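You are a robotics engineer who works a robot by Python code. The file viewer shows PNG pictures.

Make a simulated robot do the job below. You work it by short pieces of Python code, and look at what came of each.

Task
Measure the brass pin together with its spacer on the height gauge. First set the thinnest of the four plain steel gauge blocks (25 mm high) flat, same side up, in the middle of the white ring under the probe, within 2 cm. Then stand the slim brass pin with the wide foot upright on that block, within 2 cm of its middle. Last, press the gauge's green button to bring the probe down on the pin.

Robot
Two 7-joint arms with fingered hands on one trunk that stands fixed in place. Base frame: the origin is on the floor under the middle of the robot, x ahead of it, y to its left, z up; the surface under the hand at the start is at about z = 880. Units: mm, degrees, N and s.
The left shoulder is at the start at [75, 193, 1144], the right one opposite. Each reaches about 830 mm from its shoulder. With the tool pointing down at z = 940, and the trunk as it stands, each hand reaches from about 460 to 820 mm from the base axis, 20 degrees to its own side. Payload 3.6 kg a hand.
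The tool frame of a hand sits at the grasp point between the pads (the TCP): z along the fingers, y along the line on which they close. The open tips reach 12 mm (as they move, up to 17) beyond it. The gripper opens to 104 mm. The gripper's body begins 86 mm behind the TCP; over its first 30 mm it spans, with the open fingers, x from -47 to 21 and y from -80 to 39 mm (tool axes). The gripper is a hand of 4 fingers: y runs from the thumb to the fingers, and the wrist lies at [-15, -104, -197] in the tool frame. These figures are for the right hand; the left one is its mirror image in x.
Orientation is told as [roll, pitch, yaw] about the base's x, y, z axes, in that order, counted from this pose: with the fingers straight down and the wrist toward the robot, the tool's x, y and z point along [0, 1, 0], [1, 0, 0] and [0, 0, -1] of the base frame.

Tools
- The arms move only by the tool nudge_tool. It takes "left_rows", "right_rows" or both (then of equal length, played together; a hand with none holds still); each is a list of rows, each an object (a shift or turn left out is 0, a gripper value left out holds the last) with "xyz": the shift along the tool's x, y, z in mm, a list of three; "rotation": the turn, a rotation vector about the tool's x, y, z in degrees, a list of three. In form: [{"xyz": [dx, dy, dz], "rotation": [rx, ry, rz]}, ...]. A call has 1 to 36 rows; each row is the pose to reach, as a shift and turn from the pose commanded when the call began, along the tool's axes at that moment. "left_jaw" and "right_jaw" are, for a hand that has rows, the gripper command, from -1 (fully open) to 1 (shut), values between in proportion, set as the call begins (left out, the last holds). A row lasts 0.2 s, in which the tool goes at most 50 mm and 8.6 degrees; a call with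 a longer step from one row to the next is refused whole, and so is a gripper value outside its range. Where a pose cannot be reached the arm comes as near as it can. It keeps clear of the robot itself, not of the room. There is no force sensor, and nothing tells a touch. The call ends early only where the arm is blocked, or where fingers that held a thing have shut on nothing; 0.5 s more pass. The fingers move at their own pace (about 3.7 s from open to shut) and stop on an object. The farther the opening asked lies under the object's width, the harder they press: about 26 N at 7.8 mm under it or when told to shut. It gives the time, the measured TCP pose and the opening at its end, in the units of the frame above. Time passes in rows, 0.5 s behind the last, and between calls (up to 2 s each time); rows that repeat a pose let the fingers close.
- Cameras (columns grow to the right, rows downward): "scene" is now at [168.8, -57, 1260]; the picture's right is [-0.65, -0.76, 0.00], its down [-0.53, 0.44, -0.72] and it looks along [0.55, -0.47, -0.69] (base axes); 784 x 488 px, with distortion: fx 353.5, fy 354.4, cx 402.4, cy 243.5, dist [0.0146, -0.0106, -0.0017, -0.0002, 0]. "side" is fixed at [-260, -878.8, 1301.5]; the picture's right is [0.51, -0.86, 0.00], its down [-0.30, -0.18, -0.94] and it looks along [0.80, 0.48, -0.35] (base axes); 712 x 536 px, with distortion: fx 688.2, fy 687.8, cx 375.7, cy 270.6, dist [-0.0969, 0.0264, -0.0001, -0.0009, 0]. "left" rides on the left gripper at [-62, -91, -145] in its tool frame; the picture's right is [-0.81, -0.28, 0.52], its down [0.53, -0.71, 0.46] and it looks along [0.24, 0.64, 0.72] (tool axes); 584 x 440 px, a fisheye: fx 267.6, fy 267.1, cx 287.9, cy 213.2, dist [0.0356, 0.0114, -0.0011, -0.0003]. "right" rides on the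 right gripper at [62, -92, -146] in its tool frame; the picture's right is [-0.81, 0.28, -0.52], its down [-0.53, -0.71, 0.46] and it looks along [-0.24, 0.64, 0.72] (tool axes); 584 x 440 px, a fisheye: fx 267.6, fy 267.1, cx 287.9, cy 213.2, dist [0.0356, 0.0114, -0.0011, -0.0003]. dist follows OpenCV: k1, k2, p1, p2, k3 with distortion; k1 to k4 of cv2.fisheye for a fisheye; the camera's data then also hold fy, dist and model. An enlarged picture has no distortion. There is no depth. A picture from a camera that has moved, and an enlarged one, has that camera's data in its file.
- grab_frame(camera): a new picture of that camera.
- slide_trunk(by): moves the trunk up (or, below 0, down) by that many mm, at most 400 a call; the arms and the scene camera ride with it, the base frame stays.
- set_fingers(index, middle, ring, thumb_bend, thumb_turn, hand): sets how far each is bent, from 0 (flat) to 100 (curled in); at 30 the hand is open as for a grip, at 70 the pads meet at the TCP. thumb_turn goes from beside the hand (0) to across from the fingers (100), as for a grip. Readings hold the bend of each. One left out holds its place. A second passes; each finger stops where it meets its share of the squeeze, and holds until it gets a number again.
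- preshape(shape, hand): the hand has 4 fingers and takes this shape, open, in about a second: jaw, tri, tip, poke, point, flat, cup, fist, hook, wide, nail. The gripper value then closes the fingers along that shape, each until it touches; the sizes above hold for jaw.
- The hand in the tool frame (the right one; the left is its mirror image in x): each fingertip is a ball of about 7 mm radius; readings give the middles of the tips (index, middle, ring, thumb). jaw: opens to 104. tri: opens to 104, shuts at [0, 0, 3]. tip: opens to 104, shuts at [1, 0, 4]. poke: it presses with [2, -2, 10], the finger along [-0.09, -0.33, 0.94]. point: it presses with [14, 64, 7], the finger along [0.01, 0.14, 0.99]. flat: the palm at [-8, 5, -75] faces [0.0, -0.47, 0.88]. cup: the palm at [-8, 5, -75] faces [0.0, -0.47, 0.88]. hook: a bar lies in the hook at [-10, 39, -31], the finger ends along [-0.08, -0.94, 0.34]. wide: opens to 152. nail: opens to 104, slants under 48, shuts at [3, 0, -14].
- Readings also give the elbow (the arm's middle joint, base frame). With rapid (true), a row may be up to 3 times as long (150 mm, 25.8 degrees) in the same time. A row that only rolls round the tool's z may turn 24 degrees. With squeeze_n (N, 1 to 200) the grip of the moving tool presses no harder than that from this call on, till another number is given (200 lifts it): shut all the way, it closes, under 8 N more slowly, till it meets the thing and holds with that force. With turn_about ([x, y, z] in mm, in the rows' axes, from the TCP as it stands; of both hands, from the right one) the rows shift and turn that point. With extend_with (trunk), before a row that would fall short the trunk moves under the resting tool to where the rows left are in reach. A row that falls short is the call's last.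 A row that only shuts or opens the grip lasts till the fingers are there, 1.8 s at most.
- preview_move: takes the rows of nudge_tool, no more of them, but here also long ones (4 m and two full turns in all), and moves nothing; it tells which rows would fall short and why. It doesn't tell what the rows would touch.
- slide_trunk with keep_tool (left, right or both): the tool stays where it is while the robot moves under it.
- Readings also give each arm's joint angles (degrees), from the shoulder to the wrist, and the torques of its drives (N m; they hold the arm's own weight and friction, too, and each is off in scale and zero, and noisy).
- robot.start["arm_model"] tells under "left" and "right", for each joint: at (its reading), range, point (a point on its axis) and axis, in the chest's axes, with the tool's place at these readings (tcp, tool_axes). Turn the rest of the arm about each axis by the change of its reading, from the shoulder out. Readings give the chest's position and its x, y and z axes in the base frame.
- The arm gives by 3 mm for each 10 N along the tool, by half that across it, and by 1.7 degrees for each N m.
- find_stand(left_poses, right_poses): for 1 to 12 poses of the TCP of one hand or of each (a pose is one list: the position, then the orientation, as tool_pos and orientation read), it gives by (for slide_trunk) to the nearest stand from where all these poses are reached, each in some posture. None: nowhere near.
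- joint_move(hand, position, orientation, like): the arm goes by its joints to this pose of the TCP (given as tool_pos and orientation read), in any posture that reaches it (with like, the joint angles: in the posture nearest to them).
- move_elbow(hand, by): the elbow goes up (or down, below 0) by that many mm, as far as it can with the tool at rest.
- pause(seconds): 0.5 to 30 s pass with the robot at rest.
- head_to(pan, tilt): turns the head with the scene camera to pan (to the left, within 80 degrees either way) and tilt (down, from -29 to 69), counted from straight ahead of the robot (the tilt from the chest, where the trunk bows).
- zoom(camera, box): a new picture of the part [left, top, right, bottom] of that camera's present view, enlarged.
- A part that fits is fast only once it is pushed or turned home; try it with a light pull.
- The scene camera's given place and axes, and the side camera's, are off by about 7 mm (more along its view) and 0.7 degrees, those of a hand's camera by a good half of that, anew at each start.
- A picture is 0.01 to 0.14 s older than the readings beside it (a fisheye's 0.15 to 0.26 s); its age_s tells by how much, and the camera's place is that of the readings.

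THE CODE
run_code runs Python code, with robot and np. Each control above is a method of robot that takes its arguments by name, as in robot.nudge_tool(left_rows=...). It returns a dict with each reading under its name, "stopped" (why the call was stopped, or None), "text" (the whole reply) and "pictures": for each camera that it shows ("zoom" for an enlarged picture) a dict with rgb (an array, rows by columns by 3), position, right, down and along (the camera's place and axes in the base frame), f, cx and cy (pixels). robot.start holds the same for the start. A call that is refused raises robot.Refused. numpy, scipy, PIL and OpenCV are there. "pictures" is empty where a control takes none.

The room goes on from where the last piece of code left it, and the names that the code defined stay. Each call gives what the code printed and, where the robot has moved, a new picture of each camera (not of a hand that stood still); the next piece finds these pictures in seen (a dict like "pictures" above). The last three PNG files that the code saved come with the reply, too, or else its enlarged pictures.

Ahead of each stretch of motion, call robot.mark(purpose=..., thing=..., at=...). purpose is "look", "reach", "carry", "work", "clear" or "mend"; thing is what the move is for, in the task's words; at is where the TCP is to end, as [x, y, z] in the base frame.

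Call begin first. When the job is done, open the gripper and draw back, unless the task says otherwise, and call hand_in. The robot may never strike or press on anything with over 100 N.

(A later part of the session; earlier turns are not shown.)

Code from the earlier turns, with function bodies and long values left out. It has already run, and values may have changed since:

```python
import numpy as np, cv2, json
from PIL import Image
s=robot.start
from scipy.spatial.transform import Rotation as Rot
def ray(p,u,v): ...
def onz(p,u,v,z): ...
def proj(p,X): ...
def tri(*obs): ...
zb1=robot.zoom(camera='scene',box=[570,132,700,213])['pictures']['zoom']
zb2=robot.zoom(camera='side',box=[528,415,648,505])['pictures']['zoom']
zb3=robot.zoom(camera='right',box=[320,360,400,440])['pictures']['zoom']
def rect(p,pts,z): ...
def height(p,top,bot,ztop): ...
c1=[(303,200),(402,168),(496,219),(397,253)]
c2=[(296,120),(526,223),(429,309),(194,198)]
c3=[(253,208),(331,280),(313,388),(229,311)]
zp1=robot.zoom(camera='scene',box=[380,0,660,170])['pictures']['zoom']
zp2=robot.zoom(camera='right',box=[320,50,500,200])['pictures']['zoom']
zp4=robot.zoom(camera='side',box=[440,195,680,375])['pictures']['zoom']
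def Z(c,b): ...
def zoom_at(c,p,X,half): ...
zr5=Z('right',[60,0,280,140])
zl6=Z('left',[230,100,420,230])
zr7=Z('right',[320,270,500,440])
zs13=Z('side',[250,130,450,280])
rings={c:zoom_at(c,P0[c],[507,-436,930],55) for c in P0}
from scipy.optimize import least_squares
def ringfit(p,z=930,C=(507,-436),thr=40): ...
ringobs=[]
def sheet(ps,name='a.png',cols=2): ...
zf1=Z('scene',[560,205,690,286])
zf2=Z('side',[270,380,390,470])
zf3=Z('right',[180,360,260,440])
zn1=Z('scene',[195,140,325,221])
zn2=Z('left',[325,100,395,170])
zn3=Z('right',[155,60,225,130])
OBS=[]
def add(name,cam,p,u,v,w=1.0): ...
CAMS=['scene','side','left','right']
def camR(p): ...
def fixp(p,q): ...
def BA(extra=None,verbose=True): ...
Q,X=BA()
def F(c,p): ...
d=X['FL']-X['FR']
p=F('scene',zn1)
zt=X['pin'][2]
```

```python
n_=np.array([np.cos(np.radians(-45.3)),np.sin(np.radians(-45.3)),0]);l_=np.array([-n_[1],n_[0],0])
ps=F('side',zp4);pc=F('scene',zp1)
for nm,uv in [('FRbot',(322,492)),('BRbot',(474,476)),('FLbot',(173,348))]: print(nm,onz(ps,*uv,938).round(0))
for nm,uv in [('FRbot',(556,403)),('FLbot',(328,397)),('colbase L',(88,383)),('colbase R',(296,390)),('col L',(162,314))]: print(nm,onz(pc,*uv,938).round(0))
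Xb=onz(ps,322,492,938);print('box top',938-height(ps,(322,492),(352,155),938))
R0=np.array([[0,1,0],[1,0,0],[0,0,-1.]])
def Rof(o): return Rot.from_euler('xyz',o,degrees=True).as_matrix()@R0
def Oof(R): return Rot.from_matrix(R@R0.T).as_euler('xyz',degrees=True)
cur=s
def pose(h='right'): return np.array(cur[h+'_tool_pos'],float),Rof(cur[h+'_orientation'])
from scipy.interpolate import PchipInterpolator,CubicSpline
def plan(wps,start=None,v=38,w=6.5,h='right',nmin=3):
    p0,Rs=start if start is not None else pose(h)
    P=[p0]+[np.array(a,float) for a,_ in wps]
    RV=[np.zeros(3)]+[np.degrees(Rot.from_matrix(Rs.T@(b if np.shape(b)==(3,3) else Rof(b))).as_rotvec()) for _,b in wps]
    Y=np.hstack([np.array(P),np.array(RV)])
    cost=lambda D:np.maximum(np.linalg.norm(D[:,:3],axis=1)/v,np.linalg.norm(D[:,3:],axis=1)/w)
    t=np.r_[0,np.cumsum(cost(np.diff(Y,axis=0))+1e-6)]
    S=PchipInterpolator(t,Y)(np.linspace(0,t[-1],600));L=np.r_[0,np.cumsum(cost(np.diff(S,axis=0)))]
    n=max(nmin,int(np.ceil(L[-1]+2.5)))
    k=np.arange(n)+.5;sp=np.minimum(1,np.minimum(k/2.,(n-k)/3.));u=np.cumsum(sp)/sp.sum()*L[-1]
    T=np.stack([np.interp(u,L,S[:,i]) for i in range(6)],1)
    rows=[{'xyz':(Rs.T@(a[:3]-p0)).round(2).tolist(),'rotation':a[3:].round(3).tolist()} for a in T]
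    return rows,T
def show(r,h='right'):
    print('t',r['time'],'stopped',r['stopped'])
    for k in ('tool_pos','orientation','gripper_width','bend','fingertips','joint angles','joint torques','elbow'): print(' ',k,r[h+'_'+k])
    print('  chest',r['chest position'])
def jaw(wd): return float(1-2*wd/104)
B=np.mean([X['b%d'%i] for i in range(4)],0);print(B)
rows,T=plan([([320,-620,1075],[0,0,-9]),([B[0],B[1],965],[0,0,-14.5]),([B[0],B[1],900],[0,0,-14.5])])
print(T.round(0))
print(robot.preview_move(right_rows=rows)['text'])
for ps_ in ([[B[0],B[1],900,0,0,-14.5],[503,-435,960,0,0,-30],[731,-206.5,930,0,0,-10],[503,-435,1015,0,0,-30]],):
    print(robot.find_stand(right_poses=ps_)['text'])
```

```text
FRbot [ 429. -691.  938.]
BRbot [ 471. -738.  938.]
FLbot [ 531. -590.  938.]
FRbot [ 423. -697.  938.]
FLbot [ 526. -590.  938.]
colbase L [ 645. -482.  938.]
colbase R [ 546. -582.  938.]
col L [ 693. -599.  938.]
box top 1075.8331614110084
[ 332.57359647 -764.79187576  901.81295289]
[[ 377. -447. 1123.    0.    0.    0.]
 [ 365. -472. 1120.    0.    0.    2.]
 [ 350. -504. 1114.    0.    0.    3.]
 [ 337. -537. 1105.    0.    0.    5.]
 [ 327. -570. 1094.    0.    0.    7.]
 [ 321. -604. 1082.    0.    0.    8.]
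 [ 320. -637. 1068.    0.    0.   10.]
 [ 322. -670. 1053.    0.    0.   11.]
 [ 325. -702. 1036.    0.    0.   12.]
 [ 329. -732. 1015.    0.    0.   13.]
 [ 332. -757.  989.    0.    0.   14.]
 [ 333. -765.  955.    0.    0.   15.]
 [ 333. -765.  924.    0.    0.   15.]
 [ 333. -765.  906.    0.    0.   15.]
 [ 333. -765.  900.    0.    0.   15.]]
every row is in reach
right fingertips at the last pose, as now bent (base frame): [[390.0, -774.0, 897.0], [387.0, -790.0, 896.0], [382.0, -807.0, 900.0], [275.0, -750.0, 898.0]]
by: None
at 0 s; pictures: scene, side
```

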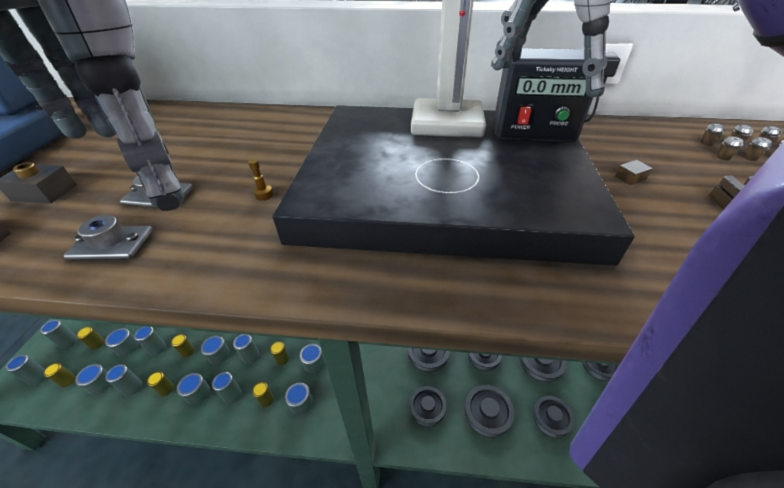

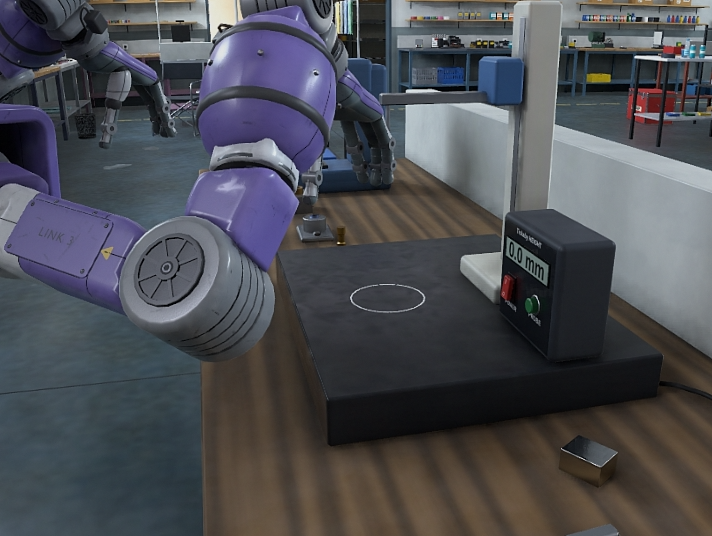

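```python
for p_ in [[B[0],B[1],900,0,0,-14.5],[503,-435,960,0,0,-30],[731,-206.5,930,0,0,-10],[731,-206.5,930,0,0,15],[503,-435,1015,0,0,-30]]:
    print(p_,robot.find_stand(right_poses=[[float(a) for a in p_]])['text'])
for p_ in [[731,-206.5,930,0,0,-30],[731,-206.5,930,0,0,-45],[503,-435,1015,0,0,-55],[503,-435,1015,0,0,-70]]:
    print('L',p_,robot.find_stand(left_poses=[[float(a) for a in p_]])['text'])
AM=s['arm_model']
def fk(h,q,r=None):
    r=r or cur;m=AM[h];T=np.eye(4);pts=[]
    for i in range(7):
        a=np.array(m['axis'][i]);p=np.array(m['point'][i]);pts.append((T@np.r_[p,1])[:3])
        R=Rot.from_rotvec(a/np.linalg.norm(a)*np.radians(q[i]-m['at'][i])).as_matrix();M=np.eye(4);M[:3,:3]=R;M[:3,3]=p-R@p;T=T@M
    C=np.array(r['chest axes']).T;c=np.array(r['chest position'])
    return c+C@(T@np.r_[m['tcp'],1])[:3],C@T[:3,:3]@np.array(m['tool_axes']).T,np.array([c+C@p for p in pts])
for h in('left','right'):
    a,b,c=fk(h,s[h+'_joint angles']);print(h,a.round(0),b.round(2),c.round(0))
```

```text
[np.float64(332.57359646909305), np.float64(-764.7918757582587), 900, 0, 0, -14.5] by: None
[503, -435, 960, 0, 0, -30] by: 0.0
[731, -206.5, 930, 0, 0, -10] by: -100.0
[731, -206.5, 930, 0, 0, 15] by: -100.0
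[503, -435, 1015, 0, 0, -30] by: 0.0
L [731, -206.5, 930, 0, 0, -30] by: None
L [731, -206.5, 930, 0, 0, -45] by: None
L [503, -435, 1015, 0, 0, -55] by: None
L [503, -435, 1015, 0, 0, -70] by: None
left [ 415.  -59. 1148.] [[-0.  1.  0.]
 [ 1.  0.  0.]
 [ 0.  0. -1.]] [[  74.  124. 1143.]
 [  74.  192. 1143.]
 [ 163.  209. 1169.]
 [ 370.  220. 1243.]
 [ 369.  133. 1284.]
 [ 311.  -44. 1345.]
 [ 344.  -44. 1301.]]
right [ 381. -440. 1122.] [[ 0.  1.  0.]
 [ 1. -0. -0.]
 [-0.  0. -1.]] [[  74. -125. 1143.]
 [  74. -193. 1143.]
 [  73. -285. 1125.]
 [  90. -503. 1104.]
 [ 155. -507. 1175.]
 [ 276. -454. 1320.]
 [ 309. -454. 1276.]]
at 0 s; pictures: scene, side
```

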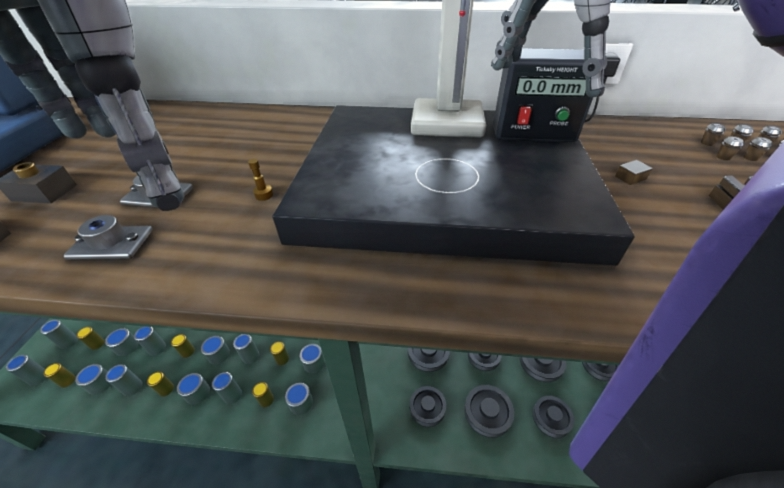

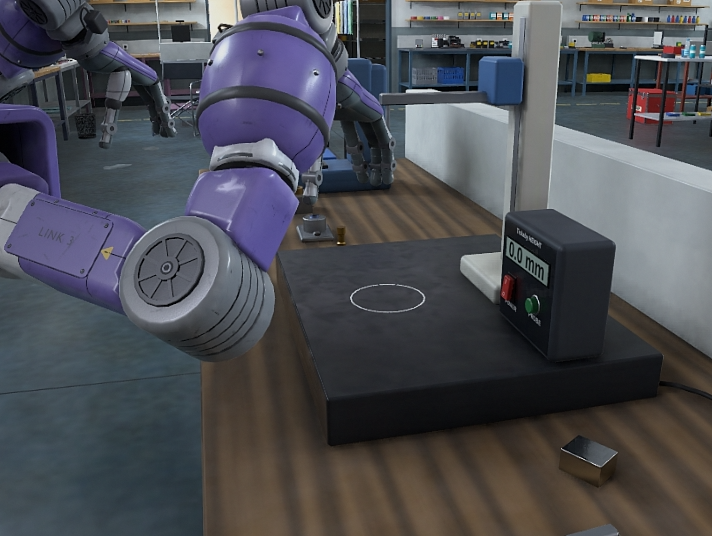

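```python
robot.mark(purpose='reach',thing='thinnest steel gauge block',at=[332.5,-764.8,900])
cur=robot.preshape(shape='tri',hand='right');show(cur)
CMD=None
def go(wps,v=38,w=6.5,start=None,hold=0,nmin=3,**kw):
    global cur,CMD
    rows,T=plan(wps,start=start if start is not None else CMD,v=v,w=w,nmin=nmin)
    rows+= [rows[-1]]*hold
    cur=robot.nudge_tool(right_rows=rows,**kw)
    b=wps[-1][1];CMD=(np.array(wps[-1][0],float),b if np.shape(b)==(3,3) else Rof(b))
    print(len(rows),'rows');show(cur)
    if cur['stopped']: print(cur['text']);CMD=None
    return cur
go([([308,-635,1072],[0,0,-10]),([B[0],B[1],960],[0,0,-14.5])],right_jaw=jaw(62))
```

```text
t 0.9 stopped None
  tool_pos [381.4, -439.4, 1123.3]
  orientation [0.0, 0.0, 0.0]
  gripper_width 102.3
  bend [31.0, 30.0, 92.0, 30.0, 97.0]
  fingertips [[8.6, 57.5, 2.9], [-9.2, 59.0, 3.2], [-23.8, -6.7, -50.0], [-0.7, -59.2, 2.2]]
  joint angles [25.9, 78.9, 51.5, 114.3, 86.3, -102.4, 15.8]
  joint torques [6.0, 12.74, 4.57, -0.06, -0.23, 0.75, 0.06]
  elbow [91.9, -503.3, 1104.8]
  chest [56.9, -0.1, 1152.6]
13 rows
t 4.0 stopped None
  tool_pos [332.8, -764.2, 959.5]
  orientation [-0.1, -0.1, -14.3]
  gripper_width 62.1
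  bend [46.0, 46.0, 95.0, 46.0, 100.0]
  fingertips [[8.5, 37.6, 3.4], [-9.0, 37.3, 3.6], [-25.3, -6.8, -54.9], [-0.7, -39.6, 2.8]]
  joint angles [13.4, 81.3, 44.7, 41.9, 87.6, -73.6, -42.2]
  joint torques [5.05, 18.73, 3.89, 3.29, 0.44, 0.6, 0.11]
  elbow [87.8, -504.4, 1111.6]
  chest [56.8, -0.1, 1152.6]
at 4 s; pictures: scene, right, side
```

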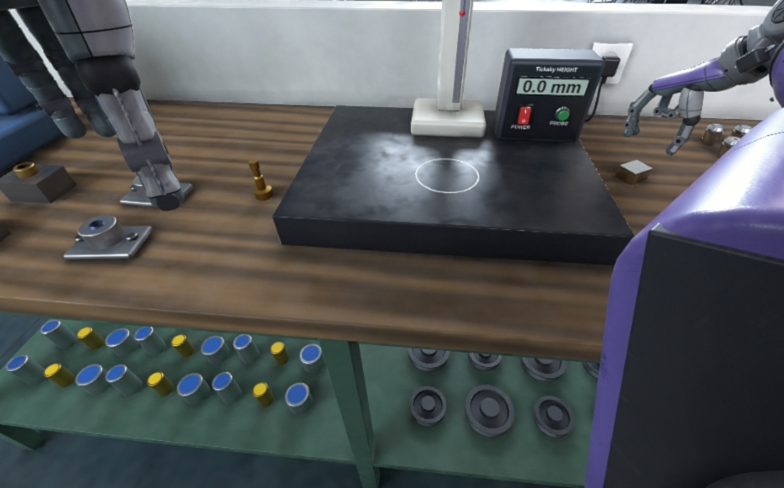

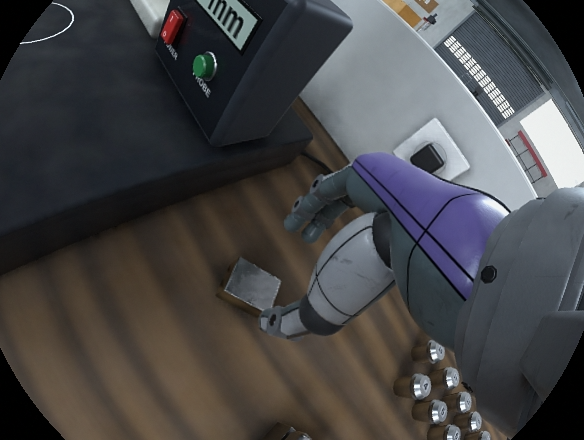

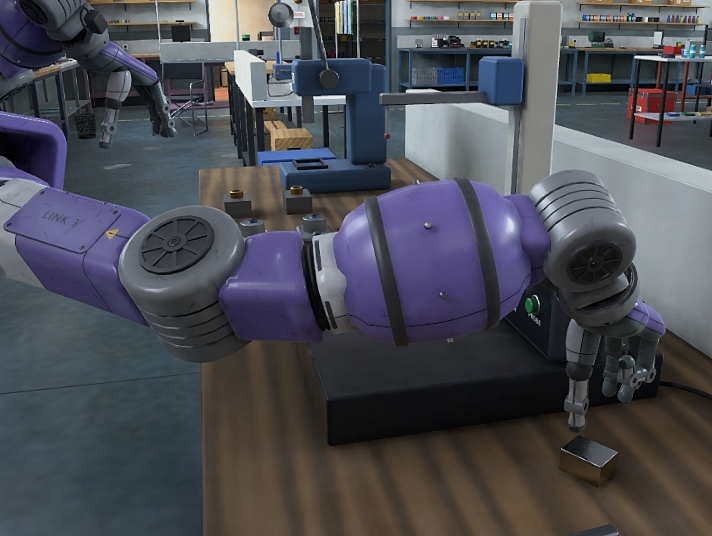

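```python
P1=seen
y1=Z('right',[200,170,360,330]);y2=Z('right',[160,20,250,110]);y3=Z('side',[330,90,450,180])
print(proj(F('right',y1),[X['b%d'%i] for i in range(4)]).round(0),proj(F('right',y2),X['btn']).round(0),proj(F('side',y3),X['tip']).round(0))
pp,RR=pose();print(proj(F('right',y1),[pp+RR@np.array(t) for t in cur['right_fingertips']]).round(0))
```

```text
[[156. 305.]
 [297. 387.]
 [255. 510.]
 [ 97. 426.]] [[291. 332.]] [[337. 284.]]
[[332. 179.]
 [392. 220.]
 [624. 340.]
 [257. 531.]]
at 4 s; pictures: 048_zoom.png, 049_zoom.png, 050_zoom.png
```

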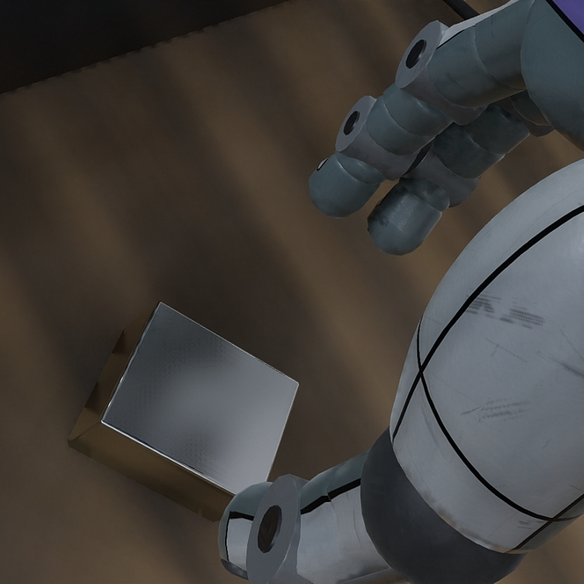

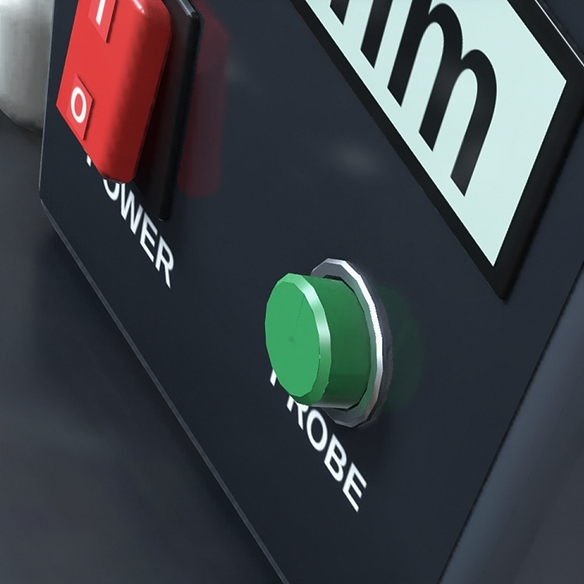

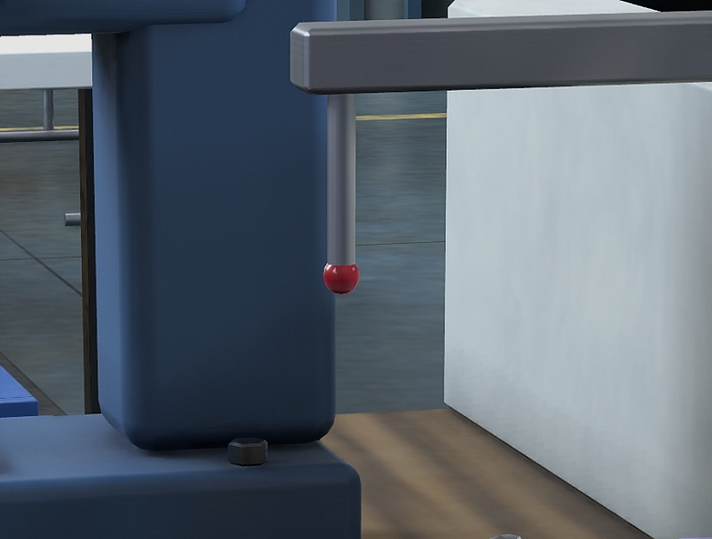

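```python
add('b0','right',y1,161,302);add('b1','right',y1,299,382);add('b3','right',y1,101,422)
add('btn','right',y2,292,340);add('tip','side',y3,341,277)
KN=[('right',{k:x for k,x in y1.items() if k!='rgb'},uv,pp+RR@np.array(cur['right_fingertips'][i])) for i,uv in ((0,(336,190)),(1,(396,227)))]
def extra(X,Q):
    r=[]
    for c,p,uv,W in KN:
        o,d=ray(fixp(p,Q[CAMS.index(c)]),*uv);r+=list(np.cross(d,W-o)/0.8)
    return r
Q,X=BA(extra)
B=np.mean([X['b%d'%i] for i in range(4)],0);print(B, 'h',height(F('right',y1),(101,422),(67,443),B[2]))
for i in range(4):
    d=X['b%d'%((i+1)%4)]-X['b%d'%i];print(np.linalg.norm(d).round(1),np.degrees(np.arctan2(d[1],d[0])).round(1))
```

```text
cost 57.187483447766574 163
scene [ 2.98  4.87  5.    0.3  -0.51 -0.13]
side [ 2.19  0.8  -0.75  0.19 -0.34  0.38]
left [-1.08  0.73 -7.9  -0.21  0.18 -0.12]
right [-1.02 -4.5   4.25 -0.06  0.03 -0.42]
FL [ 589.8 -168.9  935.6] [2.1 1.1 2. ]
FR [ 240.2 -518.1  935. ] [1.3 1.  1.8]
b0 [ 357.6 -748.2  900.4] [1.3 1.2 1.9]
b1 [ 346.9 -790.5  900.4] [1.3 1.2 1.9]
b2 [ 314.1 -782.2  900.4] [1.3 1.2 1.9]
b3 [ 324.9 -739.6  900.4] [1.3 1.1 1.9]
btn [ 450.4 -654.2  991.8] [1.5 1.1 1.7]
foot [ 734.1 -202.6  890.6] [2.6 1.2 2.3]
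pin [ 734.1 -202.6  946.7] [2.5 1.2 2.1]
ring [ 506.1 -433.8  936.5] [1.6 1.  1.9]
tip [ 506.2 -434.2 1160.4] [1.6 1.  1.6]
[ 335.86969854 -765.1484766   900.41395765] h 24.296906125700048
43.6 -104.3
33.8 165.8
44.0 75.7
33.8 -14.8
at 4 s; pictures: none, as the robot has not moved
```

```python
robot.mark(purpose='reach',thing='thinnest steel gauge block',at=[336,-765.3,894])
go([([336,-765.5,894],[0,0,-14.5])],v=25,right_jaw=jaw(54))
still={'xyz':[0,0,0],'rotation':[0,0,0]}
if not cur['stopped']:
    cur=robot.nudge_tool(right_rows=[still],right_jaw=1,squeeze_n=22);show(cur)
```

```text
6 rows
t 5.5 stopped None
  tool_pos [335.9, -765.4, 892.7]
  orientation [-0.1, -0.1, -14.3]
  gripper_width 53.7
  bend [49.0, 49.0, 95.0, 49.0, 100.0]
  fingertips [[8.5, 34.0, 3.6], [-8.6, 34.4, 3.1], [-25.3, -6.8, -54.9], [0.3, -35.1, 3.1]]
  joint angles [19.5, 78.2, 29.5, 38.9, 94.1, -65.3, -46.7]
  joint torques [5.15, 18.59, 4.18, 2.36, 0.42, 0.58, 0.04]
  elbow [92.1, -501.0, 1087.4]
  chest [56.9, -0.1, 1152.6]
t 7.4 stopped None
  tool_pos [336.2, -765.3, 892.7]
  orientation [-0.1, -0.1, -14.3]
  gripper_width 24.0
  bend [62.0, 62.0, 98.0, 55.0, 100.0]
  fingertips [[8.3, 17.4, 4.1], [-8.7, 16.9, 4.1], [-24.5, -7.2, -60.0], [0.0, -27.1, 2.6]]
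  joint angles [19.6, 78.1, 29.5, 38.9, 94.1, -65.2, -46.7]
  joint torques [5.28, 19.08, 4.11, 2.44, 0.41, 0.52, 0.03]
  elbow [92.1, -501.0, 1087.4]
  chest [56.8, 0.0, 1152.6]
at 7 s; pictures: scene, right, side
```

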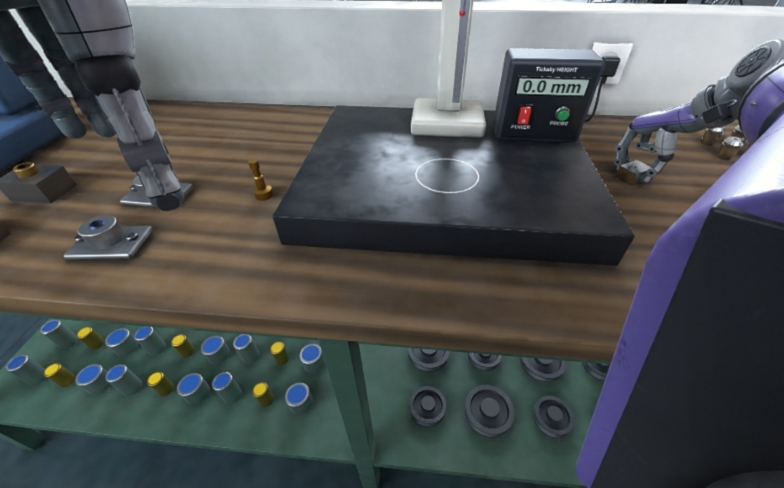

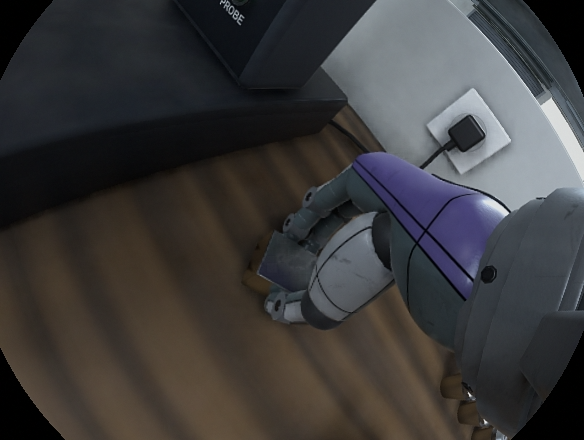

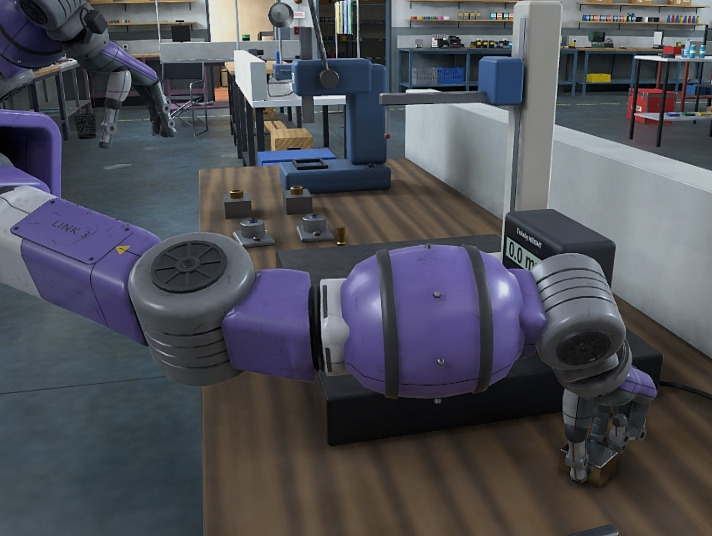

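```python
g1=Z('right',[220,190,360,330]);g2=Z('side',[520,400,660,505]);g3=Z('scene',[575,125,705,206])
bl=[X['b%d'%i] for i in range(4)]
for c,g in (('right',g1),('side',g2),('scene',g3)): print(proj(F(c,g),bl).round(0).tolist())
r=robot.grab_frame(camera='side');print(r['text'])
for i,g in enumerate((g1,g2,g3)): Image.fromarray(g['rgb']).save('g%d.png'%i)
```

```text
[[232.0, 156.0], [428.0, 281.0], [388.0, 455.0], [160.0, 323.0]]
[[294.0, 179.0], [491.0, 267.0], [408.0, 340.0], [207.0, 246.0]]
[[273.0, 241.0], [371.0, 210.0], [466.0, 260.0], [366.0, 294.0]]
taken
at 7 s; pictures: g0.png, g1.png, g2.png
```

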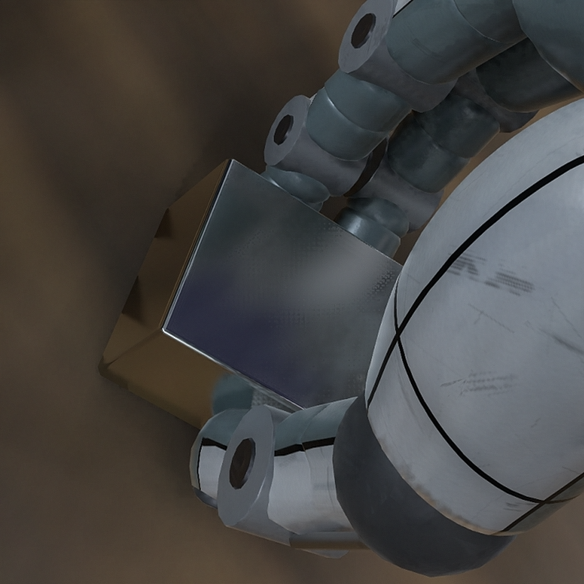

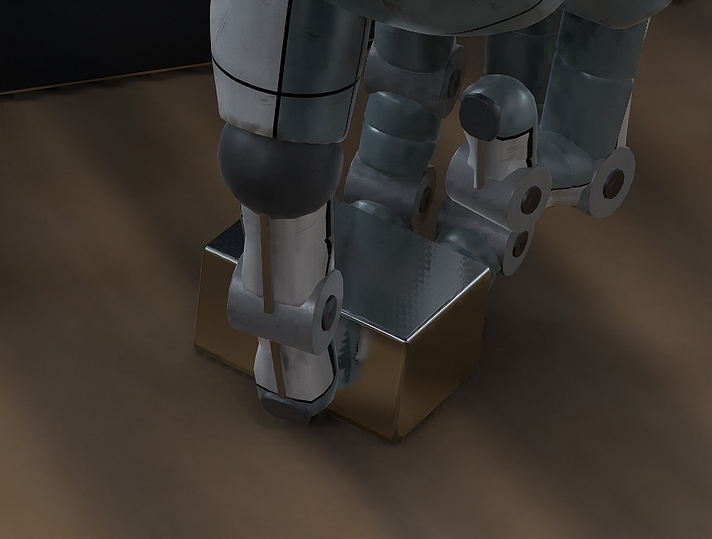

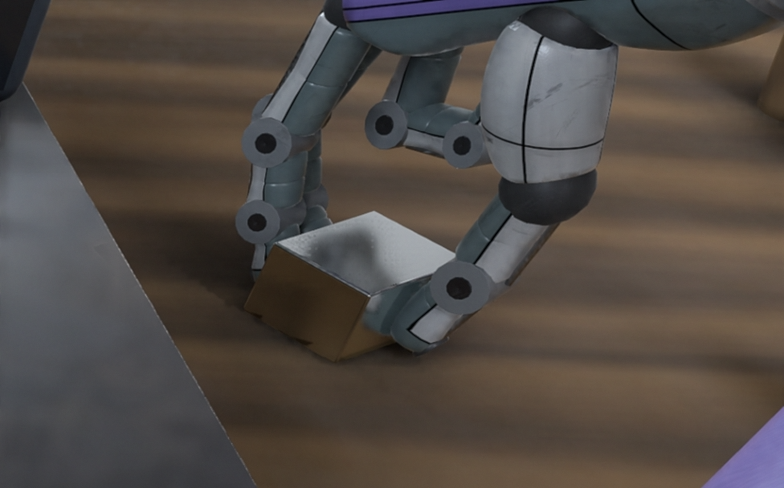

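```python
pp2,RR2=pose()
tips=[pp2+RR2@np.array(t) for t in cur['right_fingertips']]
for c,g in (('right',g1),('side',g2),('scene',g3)): print(c,proj(F(c,g),tips).round(0).tolist())
tips1=[pp+RR@np.array(t) for t in [[8.5, 37.6, 3.4], [-9.0, 37.3, 3.6], [-25.3, -6.8, -54.9], [-0.7, -39.6, 2.8]]]
def overlay(p,pts,box,sc=6,rad=7):
    l,t,r_,b=box;im=cv2.resize(p['rgb'][t:b,l:r_],None,fx=sc,fy=sc,interpolation=cv2.INTER_CUBIC).copy()
    for W in pts:
        u,v=proj(p,W)[0];u2,v2=proj(p,W+rad*np.array(p['down']))[0]
        cv2.circle(im,(int((u-l+.5)*sc),int((v-t+.5)*sc)),max(1,int(np.hypot(u2-u,v2-v)*sc)),(255,0,0),1)
    return im
a=overlay(F('scene',P1['scene']),tips1,[610,70,720,190]);b=overlay(F('side',P1['side']),tips1,[550,340,660,460])
Image.fromarray(np.hstack([a,b])).save('a.png')
```

```text
right [[262.0, 217.0], [335.0, 265.0], [657.0, 314.0], [227.0, 464.0]]
side [[350.0, 252.0], [425.0, 288.0], [475.0, 92.0], [275.0, 358.0]]
scene [[286.0, 263.0], [325.0, 251.0], [526.0, 87.0], [429.0, 322.0]]
at 7 s; pictures: a.png
```

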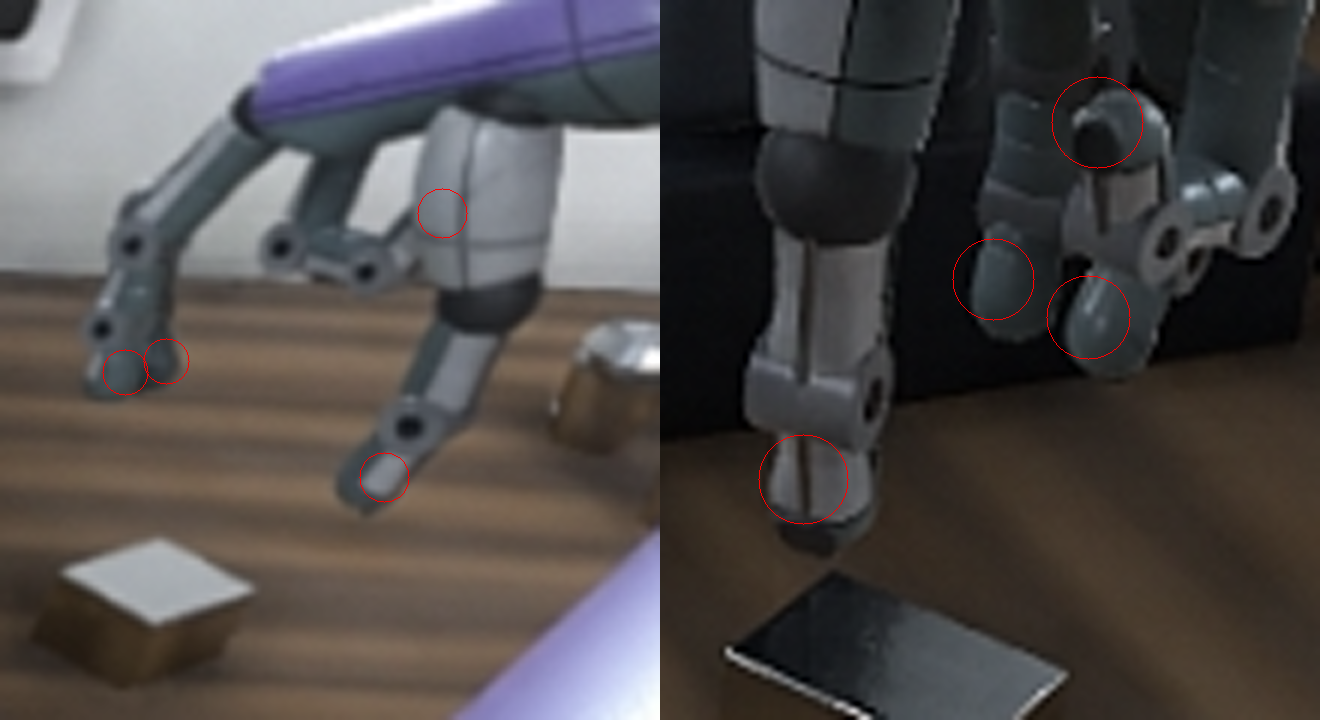

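```python
wps=[([331,-757,965],[0,0,-15]),([345,-640,1000],[0,0,-24]),([470,-465,990],[0,0,-42]),([505.5,-435.5,972],[0,0,-45])]
rows,T=plan(wps,start=CMD,v=34);print(T.round(0))
t=robot.preview_move(right_rows=rows)['text'];print(t)
if t.startswith('every row'):
    robot.mark(purpose='carry',thing='thinnest steel gauge block',at=[505.5,-435.5,953])
    go(wps,v=34)
```

```text
[[ 335. -765.  902.    0.    0.    0.]
 [ 333. -764.  926.    0.    0.    0.]
 [ 331. -759.  958.    0.    0.    0.]
 [ 332. -738.  980.    0.    0.    2.]
 [ 335. -708.  990.    0.    0.    4.]
 [ 339. -677.  997.    0.    0.    6.]
 [ 344. -645. 1000.    0.    0.    9.]
 [ 353. -614. 1000.    0.    0.   12.]
 [ 367. -586.  999.    0.    0.   15.]
 [ 385. -559.  998.    0.    0.   17.]
 [ 405. -534.  997.    0.    0.   20.]
 [ 427. -510.  995.    0.    0.   23.]
 [ 449. -487.  993.    0.    0.   25.]
 [ 471. -464.  990.    0.    0.   28.]
 [ 490. -447.  981.    0.    0.   29.]
 [ 502. -438.  974.    0.    0.   30.]
 [ 506. -436.  972.    0.    0.   31.]]
every row is in reach
right fingertips at the last pose, as now bent (base frame): [[523.0, -442.0, 968.0], [511.0, -454.0, 968.0], [483.0, -448.0, 1032.0], [486.0, -417.0, 969.0]]
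17 rows
t 11.3 stopped None
  tool_pos [506.2, -436.5, 972.8]
  orientation [0.0, 0.0, -44.7]
  gripper_width 23.9
  bend [62.0, 63.0, 100.0, 55.0, 100.0]
  fingertips [[8.3, 17.4, 4.1], [-8.7, 16.9, 4.1], [-25.8, -4.7, -65.7], [0.0, -27.1, 2.6]]
  joint angles [-7.7, 106.6, 33.5, 110.4, 63.3, -73.0, 82.8]
  joint torques [11.76, 9.16, 7.51, -1.14, -0.99, 0.36, 0.15]
  elbow [157.4, -487.1, 1212.1]
  chest [57.2, -0.3, 1152.1]
at 11 s; pictures: scene, right, side
```

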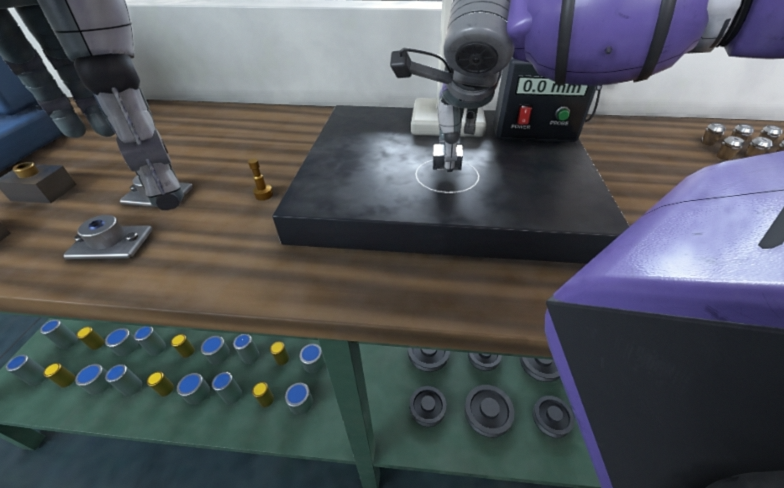

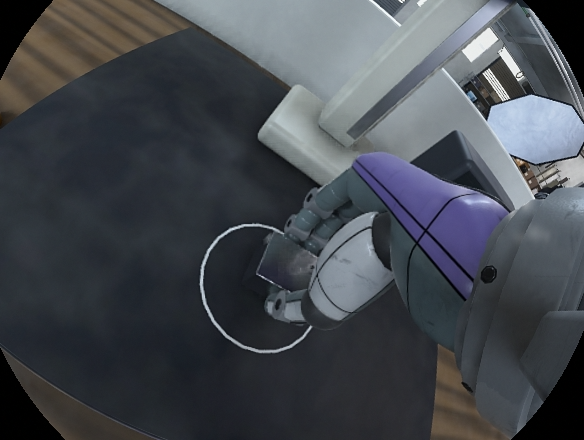

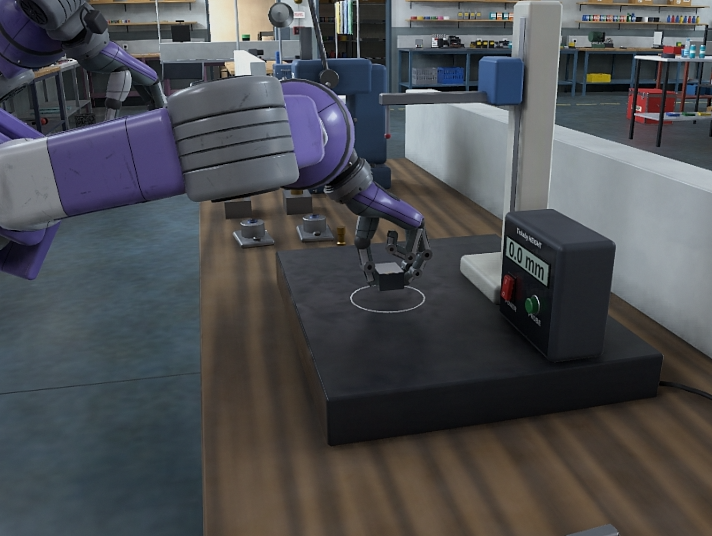

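```python
P2=seen;pp3,RR3=pose()
h1=Z('right',[185,195,355,365]);h2=Z('side',[328,232,448,322]);h3=Z('scene',[382,120,512,201])
for c,g in (('right',h1),('side',h2),('scene',h3)):
    q,sd,n=ringfit(F(c,g),z=936.5);print(c,q.round(1),sd,n)
blt=[pp3+RR3@RR2.T@(b-pp2) for b in bl];print(np.mean(blt,0))
tips=[pp3+RR3@np.array(t) for t in cur['right_fingertips']]
for c,g in (('right',h1),('side',h2),('scene',h3)): print(c,proj(F(c,g),blt).round(0).tolist(),proj(F(c,g),tips).round(0).tolist())
```

```text
right [ 503.9 -436.9   51.1] 0.7777832909690987 4572
side [ 506.3 -433.2   50.8] 0.5638456377411388 1622
scene [ 506.6 -434.5   50.7] 1.8453853349302947 3164
[ 505.99188569 -436.22120636  980.51467196]
right [[322.0, 102.0], [474.0, 200.0], [444.0, 335.0], [267.0, 231.0]] [[345.0, 150.0], [402.0, 187.0], [689.0, 205.0], [319.0, 341.0]]
side [[407.0, 180.0], [459.0, 242.0], [315.0, 256.0], [268.0, 192.0]] [[426.0, 246.0], [444.0, 271.0], [374.0, 9.0], [250.0, 269.0]]
scene [[329.0, 143.0], [495.0, 150.0], [501.0, 215.0], [325.0, 207.0]] [[377.0, 184.0], [441.0, 188.0], [544.0, -31.0], [410.0, 267.0]]
at 11 s; pictures: 061_zoom.png, 062_zoom.png, 063_zoom.png
```

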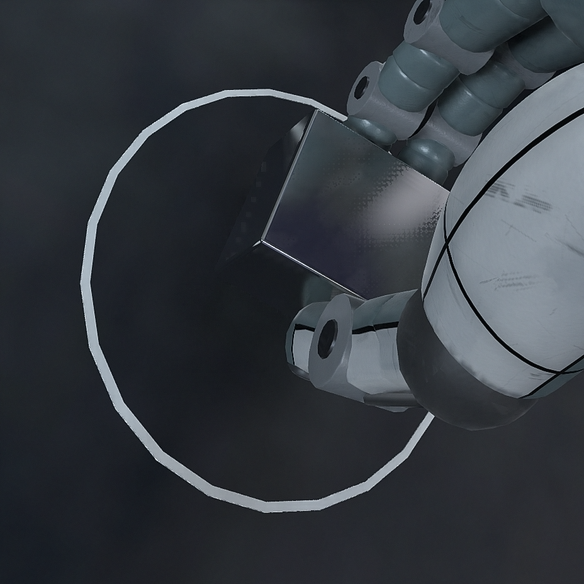

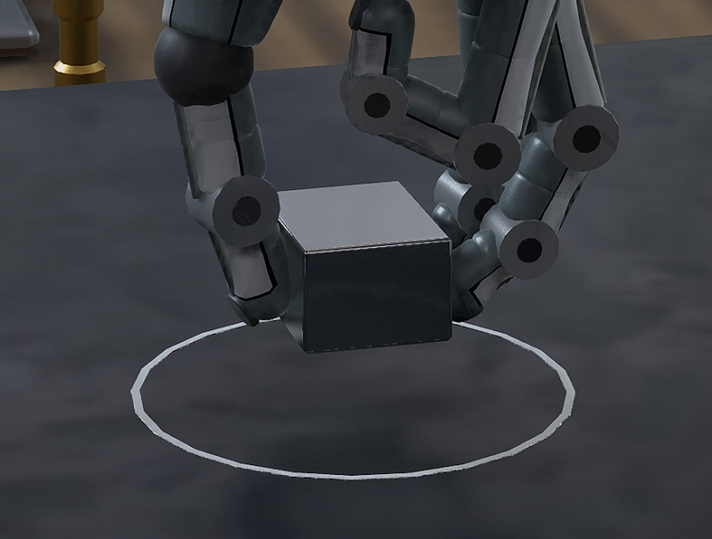

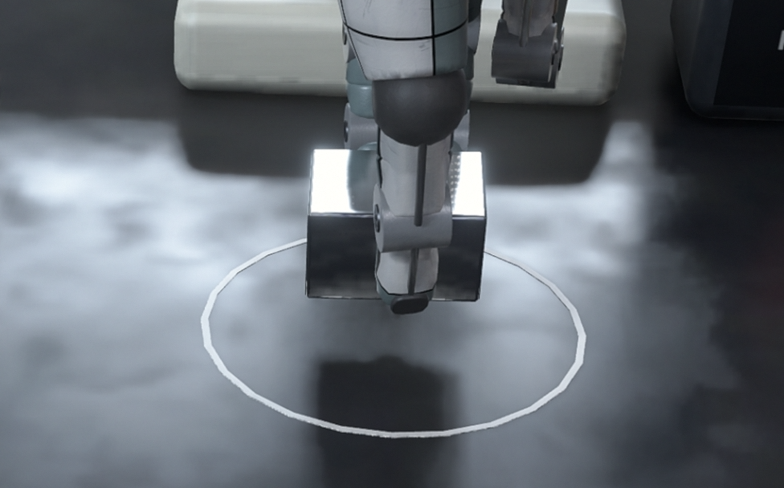

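```python
a,b=F('side',h2),F('scene',h3)
C=[tri((a,400,181),(b,312,149)),tri((a,450,239),(b,482,152)),tri((a,304,251),(b,486,216))]
print(C);print('bottom',tri((a,305,353),(b,479,301)))
cen=(C[0][0]+C[2][0])/2;print('centre',cen,'ring',X['ring'])
rect(b,[(312,149),(482,152),(486,216),(307,213)],cen[2])
hr=F('right',h1);e0,e3=onz(hr,317,108,980),onz(hr,261,241,980);print(e0,e3,(e0+e3)/2-22*RR3[:,0])
# height of the hand's back over the TCP
zz=Z('side',[300,100,480,260])
a=F('side',zz)
for hh in (90,100,110,120,130,140,150): print(hh,proj(a,pp3+[0,0,hh]).round(0))
```

```text
[(array([ 536. , -429.2,  978.9]), [0.0, 0.0]), (array([ 504.2, -460.4,  980.1]), [0.1, 0.1]), (array([ 480. , -436.2,  980.6]), [0.2, 0.2])]
bottom (array([ 479.3, -436.7,  956.2]), [0.2, 0.2])
centre [ 508.   -432.7   979.75] ring [ 506.09074458 -433.7979068   936.478216  ]
[[534.9, -428.2], [504.9, -461.2], [481.2, -437.6], [511.4, -404.2]] c [ 508.1 -432.8  979.8]
   len 44.7 ang -132.3;   len 33.4 ang 135.0;   len 45.0 ang 47.9;   len 33.6 ang -45.5;
[ 532.28126502 -431.09452928  980.        ] [ 508.18711123 -406.96649725  980.        ] [ 504.75950466 -434.66810169  980.        ]
90 [[353. 371.]]
100 [[353. 347.]]
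110 [[353. 322.]]
120 [[353. 297.]]
130 [[353. 272.]]
140 [[353. 247.]]
150 [[353. 222.]]
at 11 s; pictures: 064_zoom.png
```

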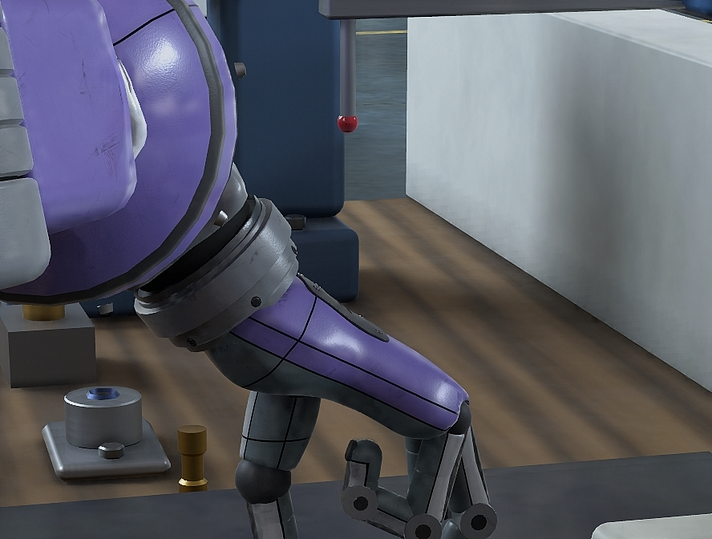

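```python
robot.mark(purpose='carry',thing='thinnest steel gauge block',at=[504.3,-437.2,952])
go([([504.3,-437.2,952],[0,0,-45])],v=9)
P3=None
h2b=Z('side',[328,232,448,322]);h3b=Z('scene',[382,120,512,201])
```

```text
5 rows
t 12.6 stopped None
  tool_pos [505.6, -437.6, 953.7]
  orientation [0.0, -0.1, -45.1]
  gripper_width 23.9
  bend [62.0, 63.0, 100.0, 55.0, 100.0]
  fingertips [[8.3, 17.4, 4.1], [-8.7, 16.9, 4.1], [-25.8, -4.7, -65.7], [0.0, -27.1, 2.6]]
  joint angles [-9.9, 106.7, 32.5, 110.5, 61.2, -70.9, 85.2]
  joint torques [11.24, 8.26, 6.26, -0.58, -0.57, 0.05, 0.06]
  elbow [161.9, -484.3, 1208.9]
  chest [56.9, -0.1, 1152.2]
at 13 s; pictures: scene, right, side, 066_zoom.png, 067_zoom.png
```

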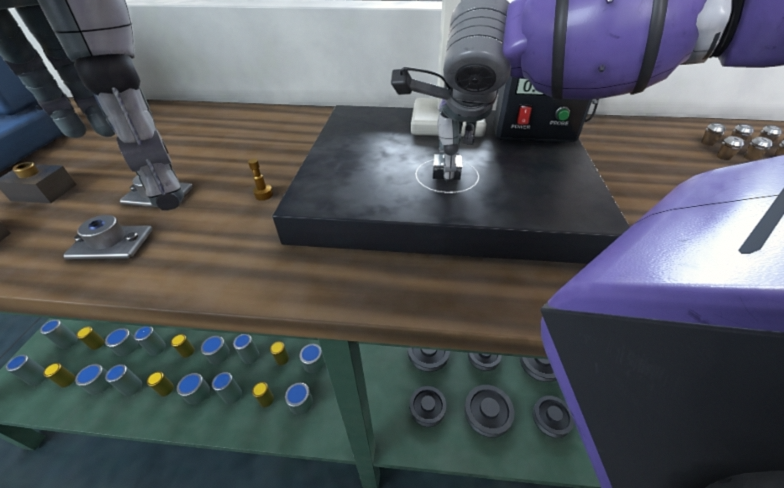

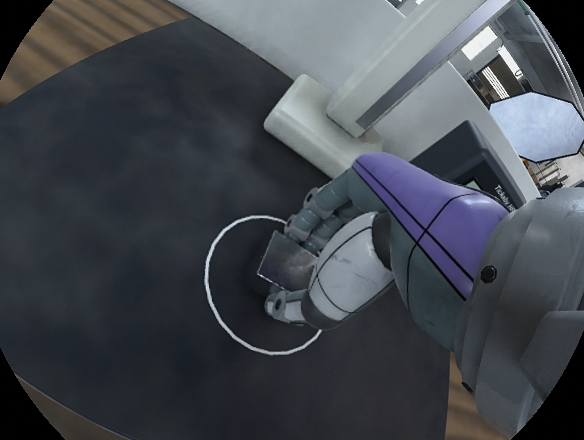

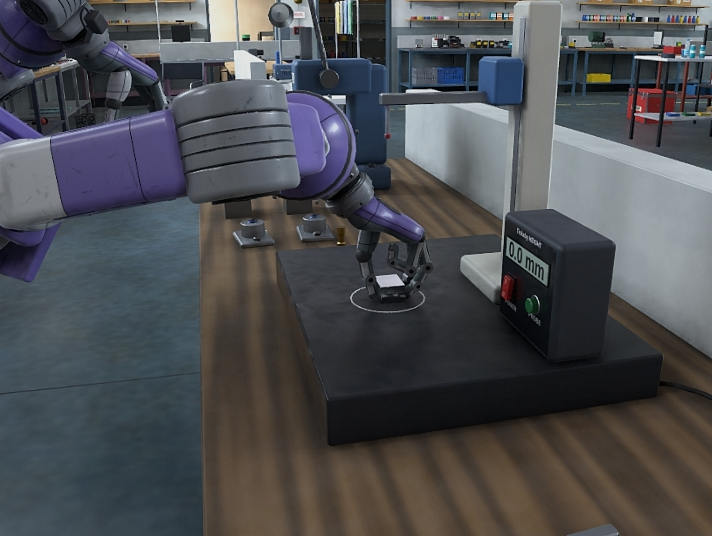

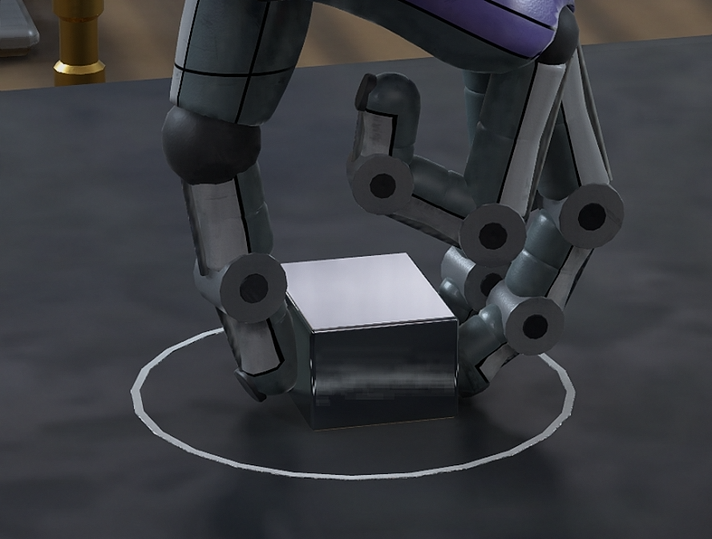

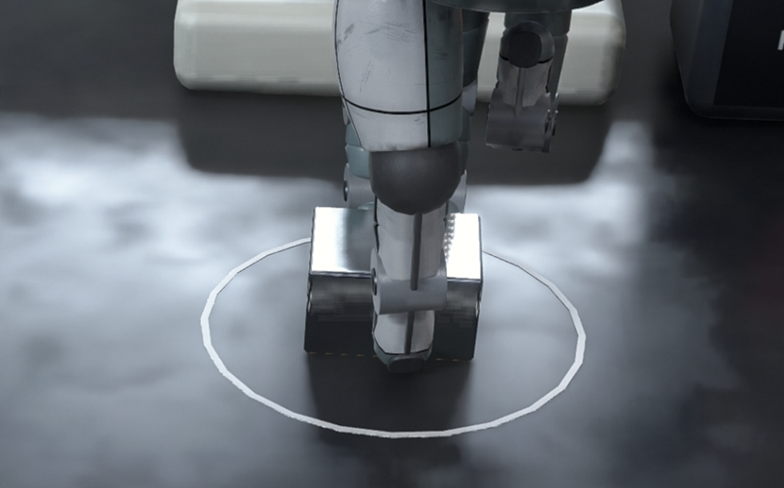

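```python
a,b=F('side',h2b),F('scene',h3b)
C=[tri((a,406,253),(b,314,208)),tri((a,457,317),(b,480,214)),tri((a,312,331),(b,482,279))]
print(C,(C[0][0]+C[2][0])/2)
robot.mark(purpose='clear',thing='thinnest steel gauge block',at=[504.3,-437.2,952])
cur=robot.nudge_tool(right_rows=[still],right_jaw=jaw(56));show(cur)
wps=[([507,-434,988],[0,0,-45]),([620,-315,1003],[0,0,-34]),([724,-211,985],[0,0,-25]),([733,-203,936],[0,0,-25])]
rows,T=plan(wps,start=CMD,v=36);print(T.round(0))
t=robot.preview_move(right_rows=rows)['text'];print(t)
if t.startswith('every row') and cur['right_gripper_width']>48:
    robot.mark(purpose='reach',thing='slim brass pin',at=[733,-203,913])
    go(wps,v=36)
```

```text
[(array([ 535.6, -431.1,  961.1]), [0.0, 0.0]), (array([ 503.9, -462.5,  961.5]), [0.0, 0.0]), (array([ 480.2, -438.1,  961.6]), [0.3, 0.3])] [ 507.9  -434.6   961.35]
t 14.1 stopped None
  tool_pos [505.1, -437.0, 952.9]
  orientation [-0.1, 0.0, -45.1]
  gripper_width 56.0
  bend [48.0, 49.0, 95.0, 48.0, 100.0]
  fingertips [[9.5, 35.1, 3.8], [-9.1, 34.6, 3.9], [-24.6, -6.5, -56.2], [-0.6, -37.6, 3.2]]
  joint angles [-10.0, 106.8, 32.4, 110.4, 61.2, -70.8, 85.2]
  joint torques [11.04, 8.47, 6.7, -1.12, -0.64, 0.17, 0.05]
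  elbow [161.9, -484.3, 1208.9]
  chest [56.9, -0.1, 1152.2]
[[ 504. -437.  961.    0.    0.    0.]
 [ 507. -434.  987.    0.    0.    0.]
 [ 529. -410.  997.    0.    0.   -2.]
 [ 553. -385. 1000.    0.    0.   -4.]
 [ 577. -360. 1002.    0.    0.   -7.]
 [ 601. -335. 1003.    0.    0.   -9.]
 [ 625. -309. 1003.    0.    0.  -12.]
 [ 650. -284. 1002.    0.    0.  -14.]
 [ 675. -260.  999.    0.    0.  -16.]
 [ 699. -235.  995.    0.    0.  -18.]
 [ 723. -212.  986.    0.    0.  -20.]
 [ 731. -205.  959.    0.    0.  -20.]
 [ 733. -203.  942.    0.    0.  -20.]
 [ 733. -203.  936.    0.    0.  -20.]]
right hand would fall short: row 11, 12, 13, 14 (row 11: joint 2 at its end (1 is at the shoulder); short by 31.0 mm and 1.0 degrees; another posture of the arm reaches the last pose; with extend_with the robot looks for a place from which the rows are in reach)
right fingertips at the last pose, as now bent (base frame): [[768.0, -210.0, 932.0], [761.0, -226.0, 932.0], [716.0, -223.0, 992.0], [699.0, -187.0, 933.0]]
at 14 s; pictures: scene, right, side
```

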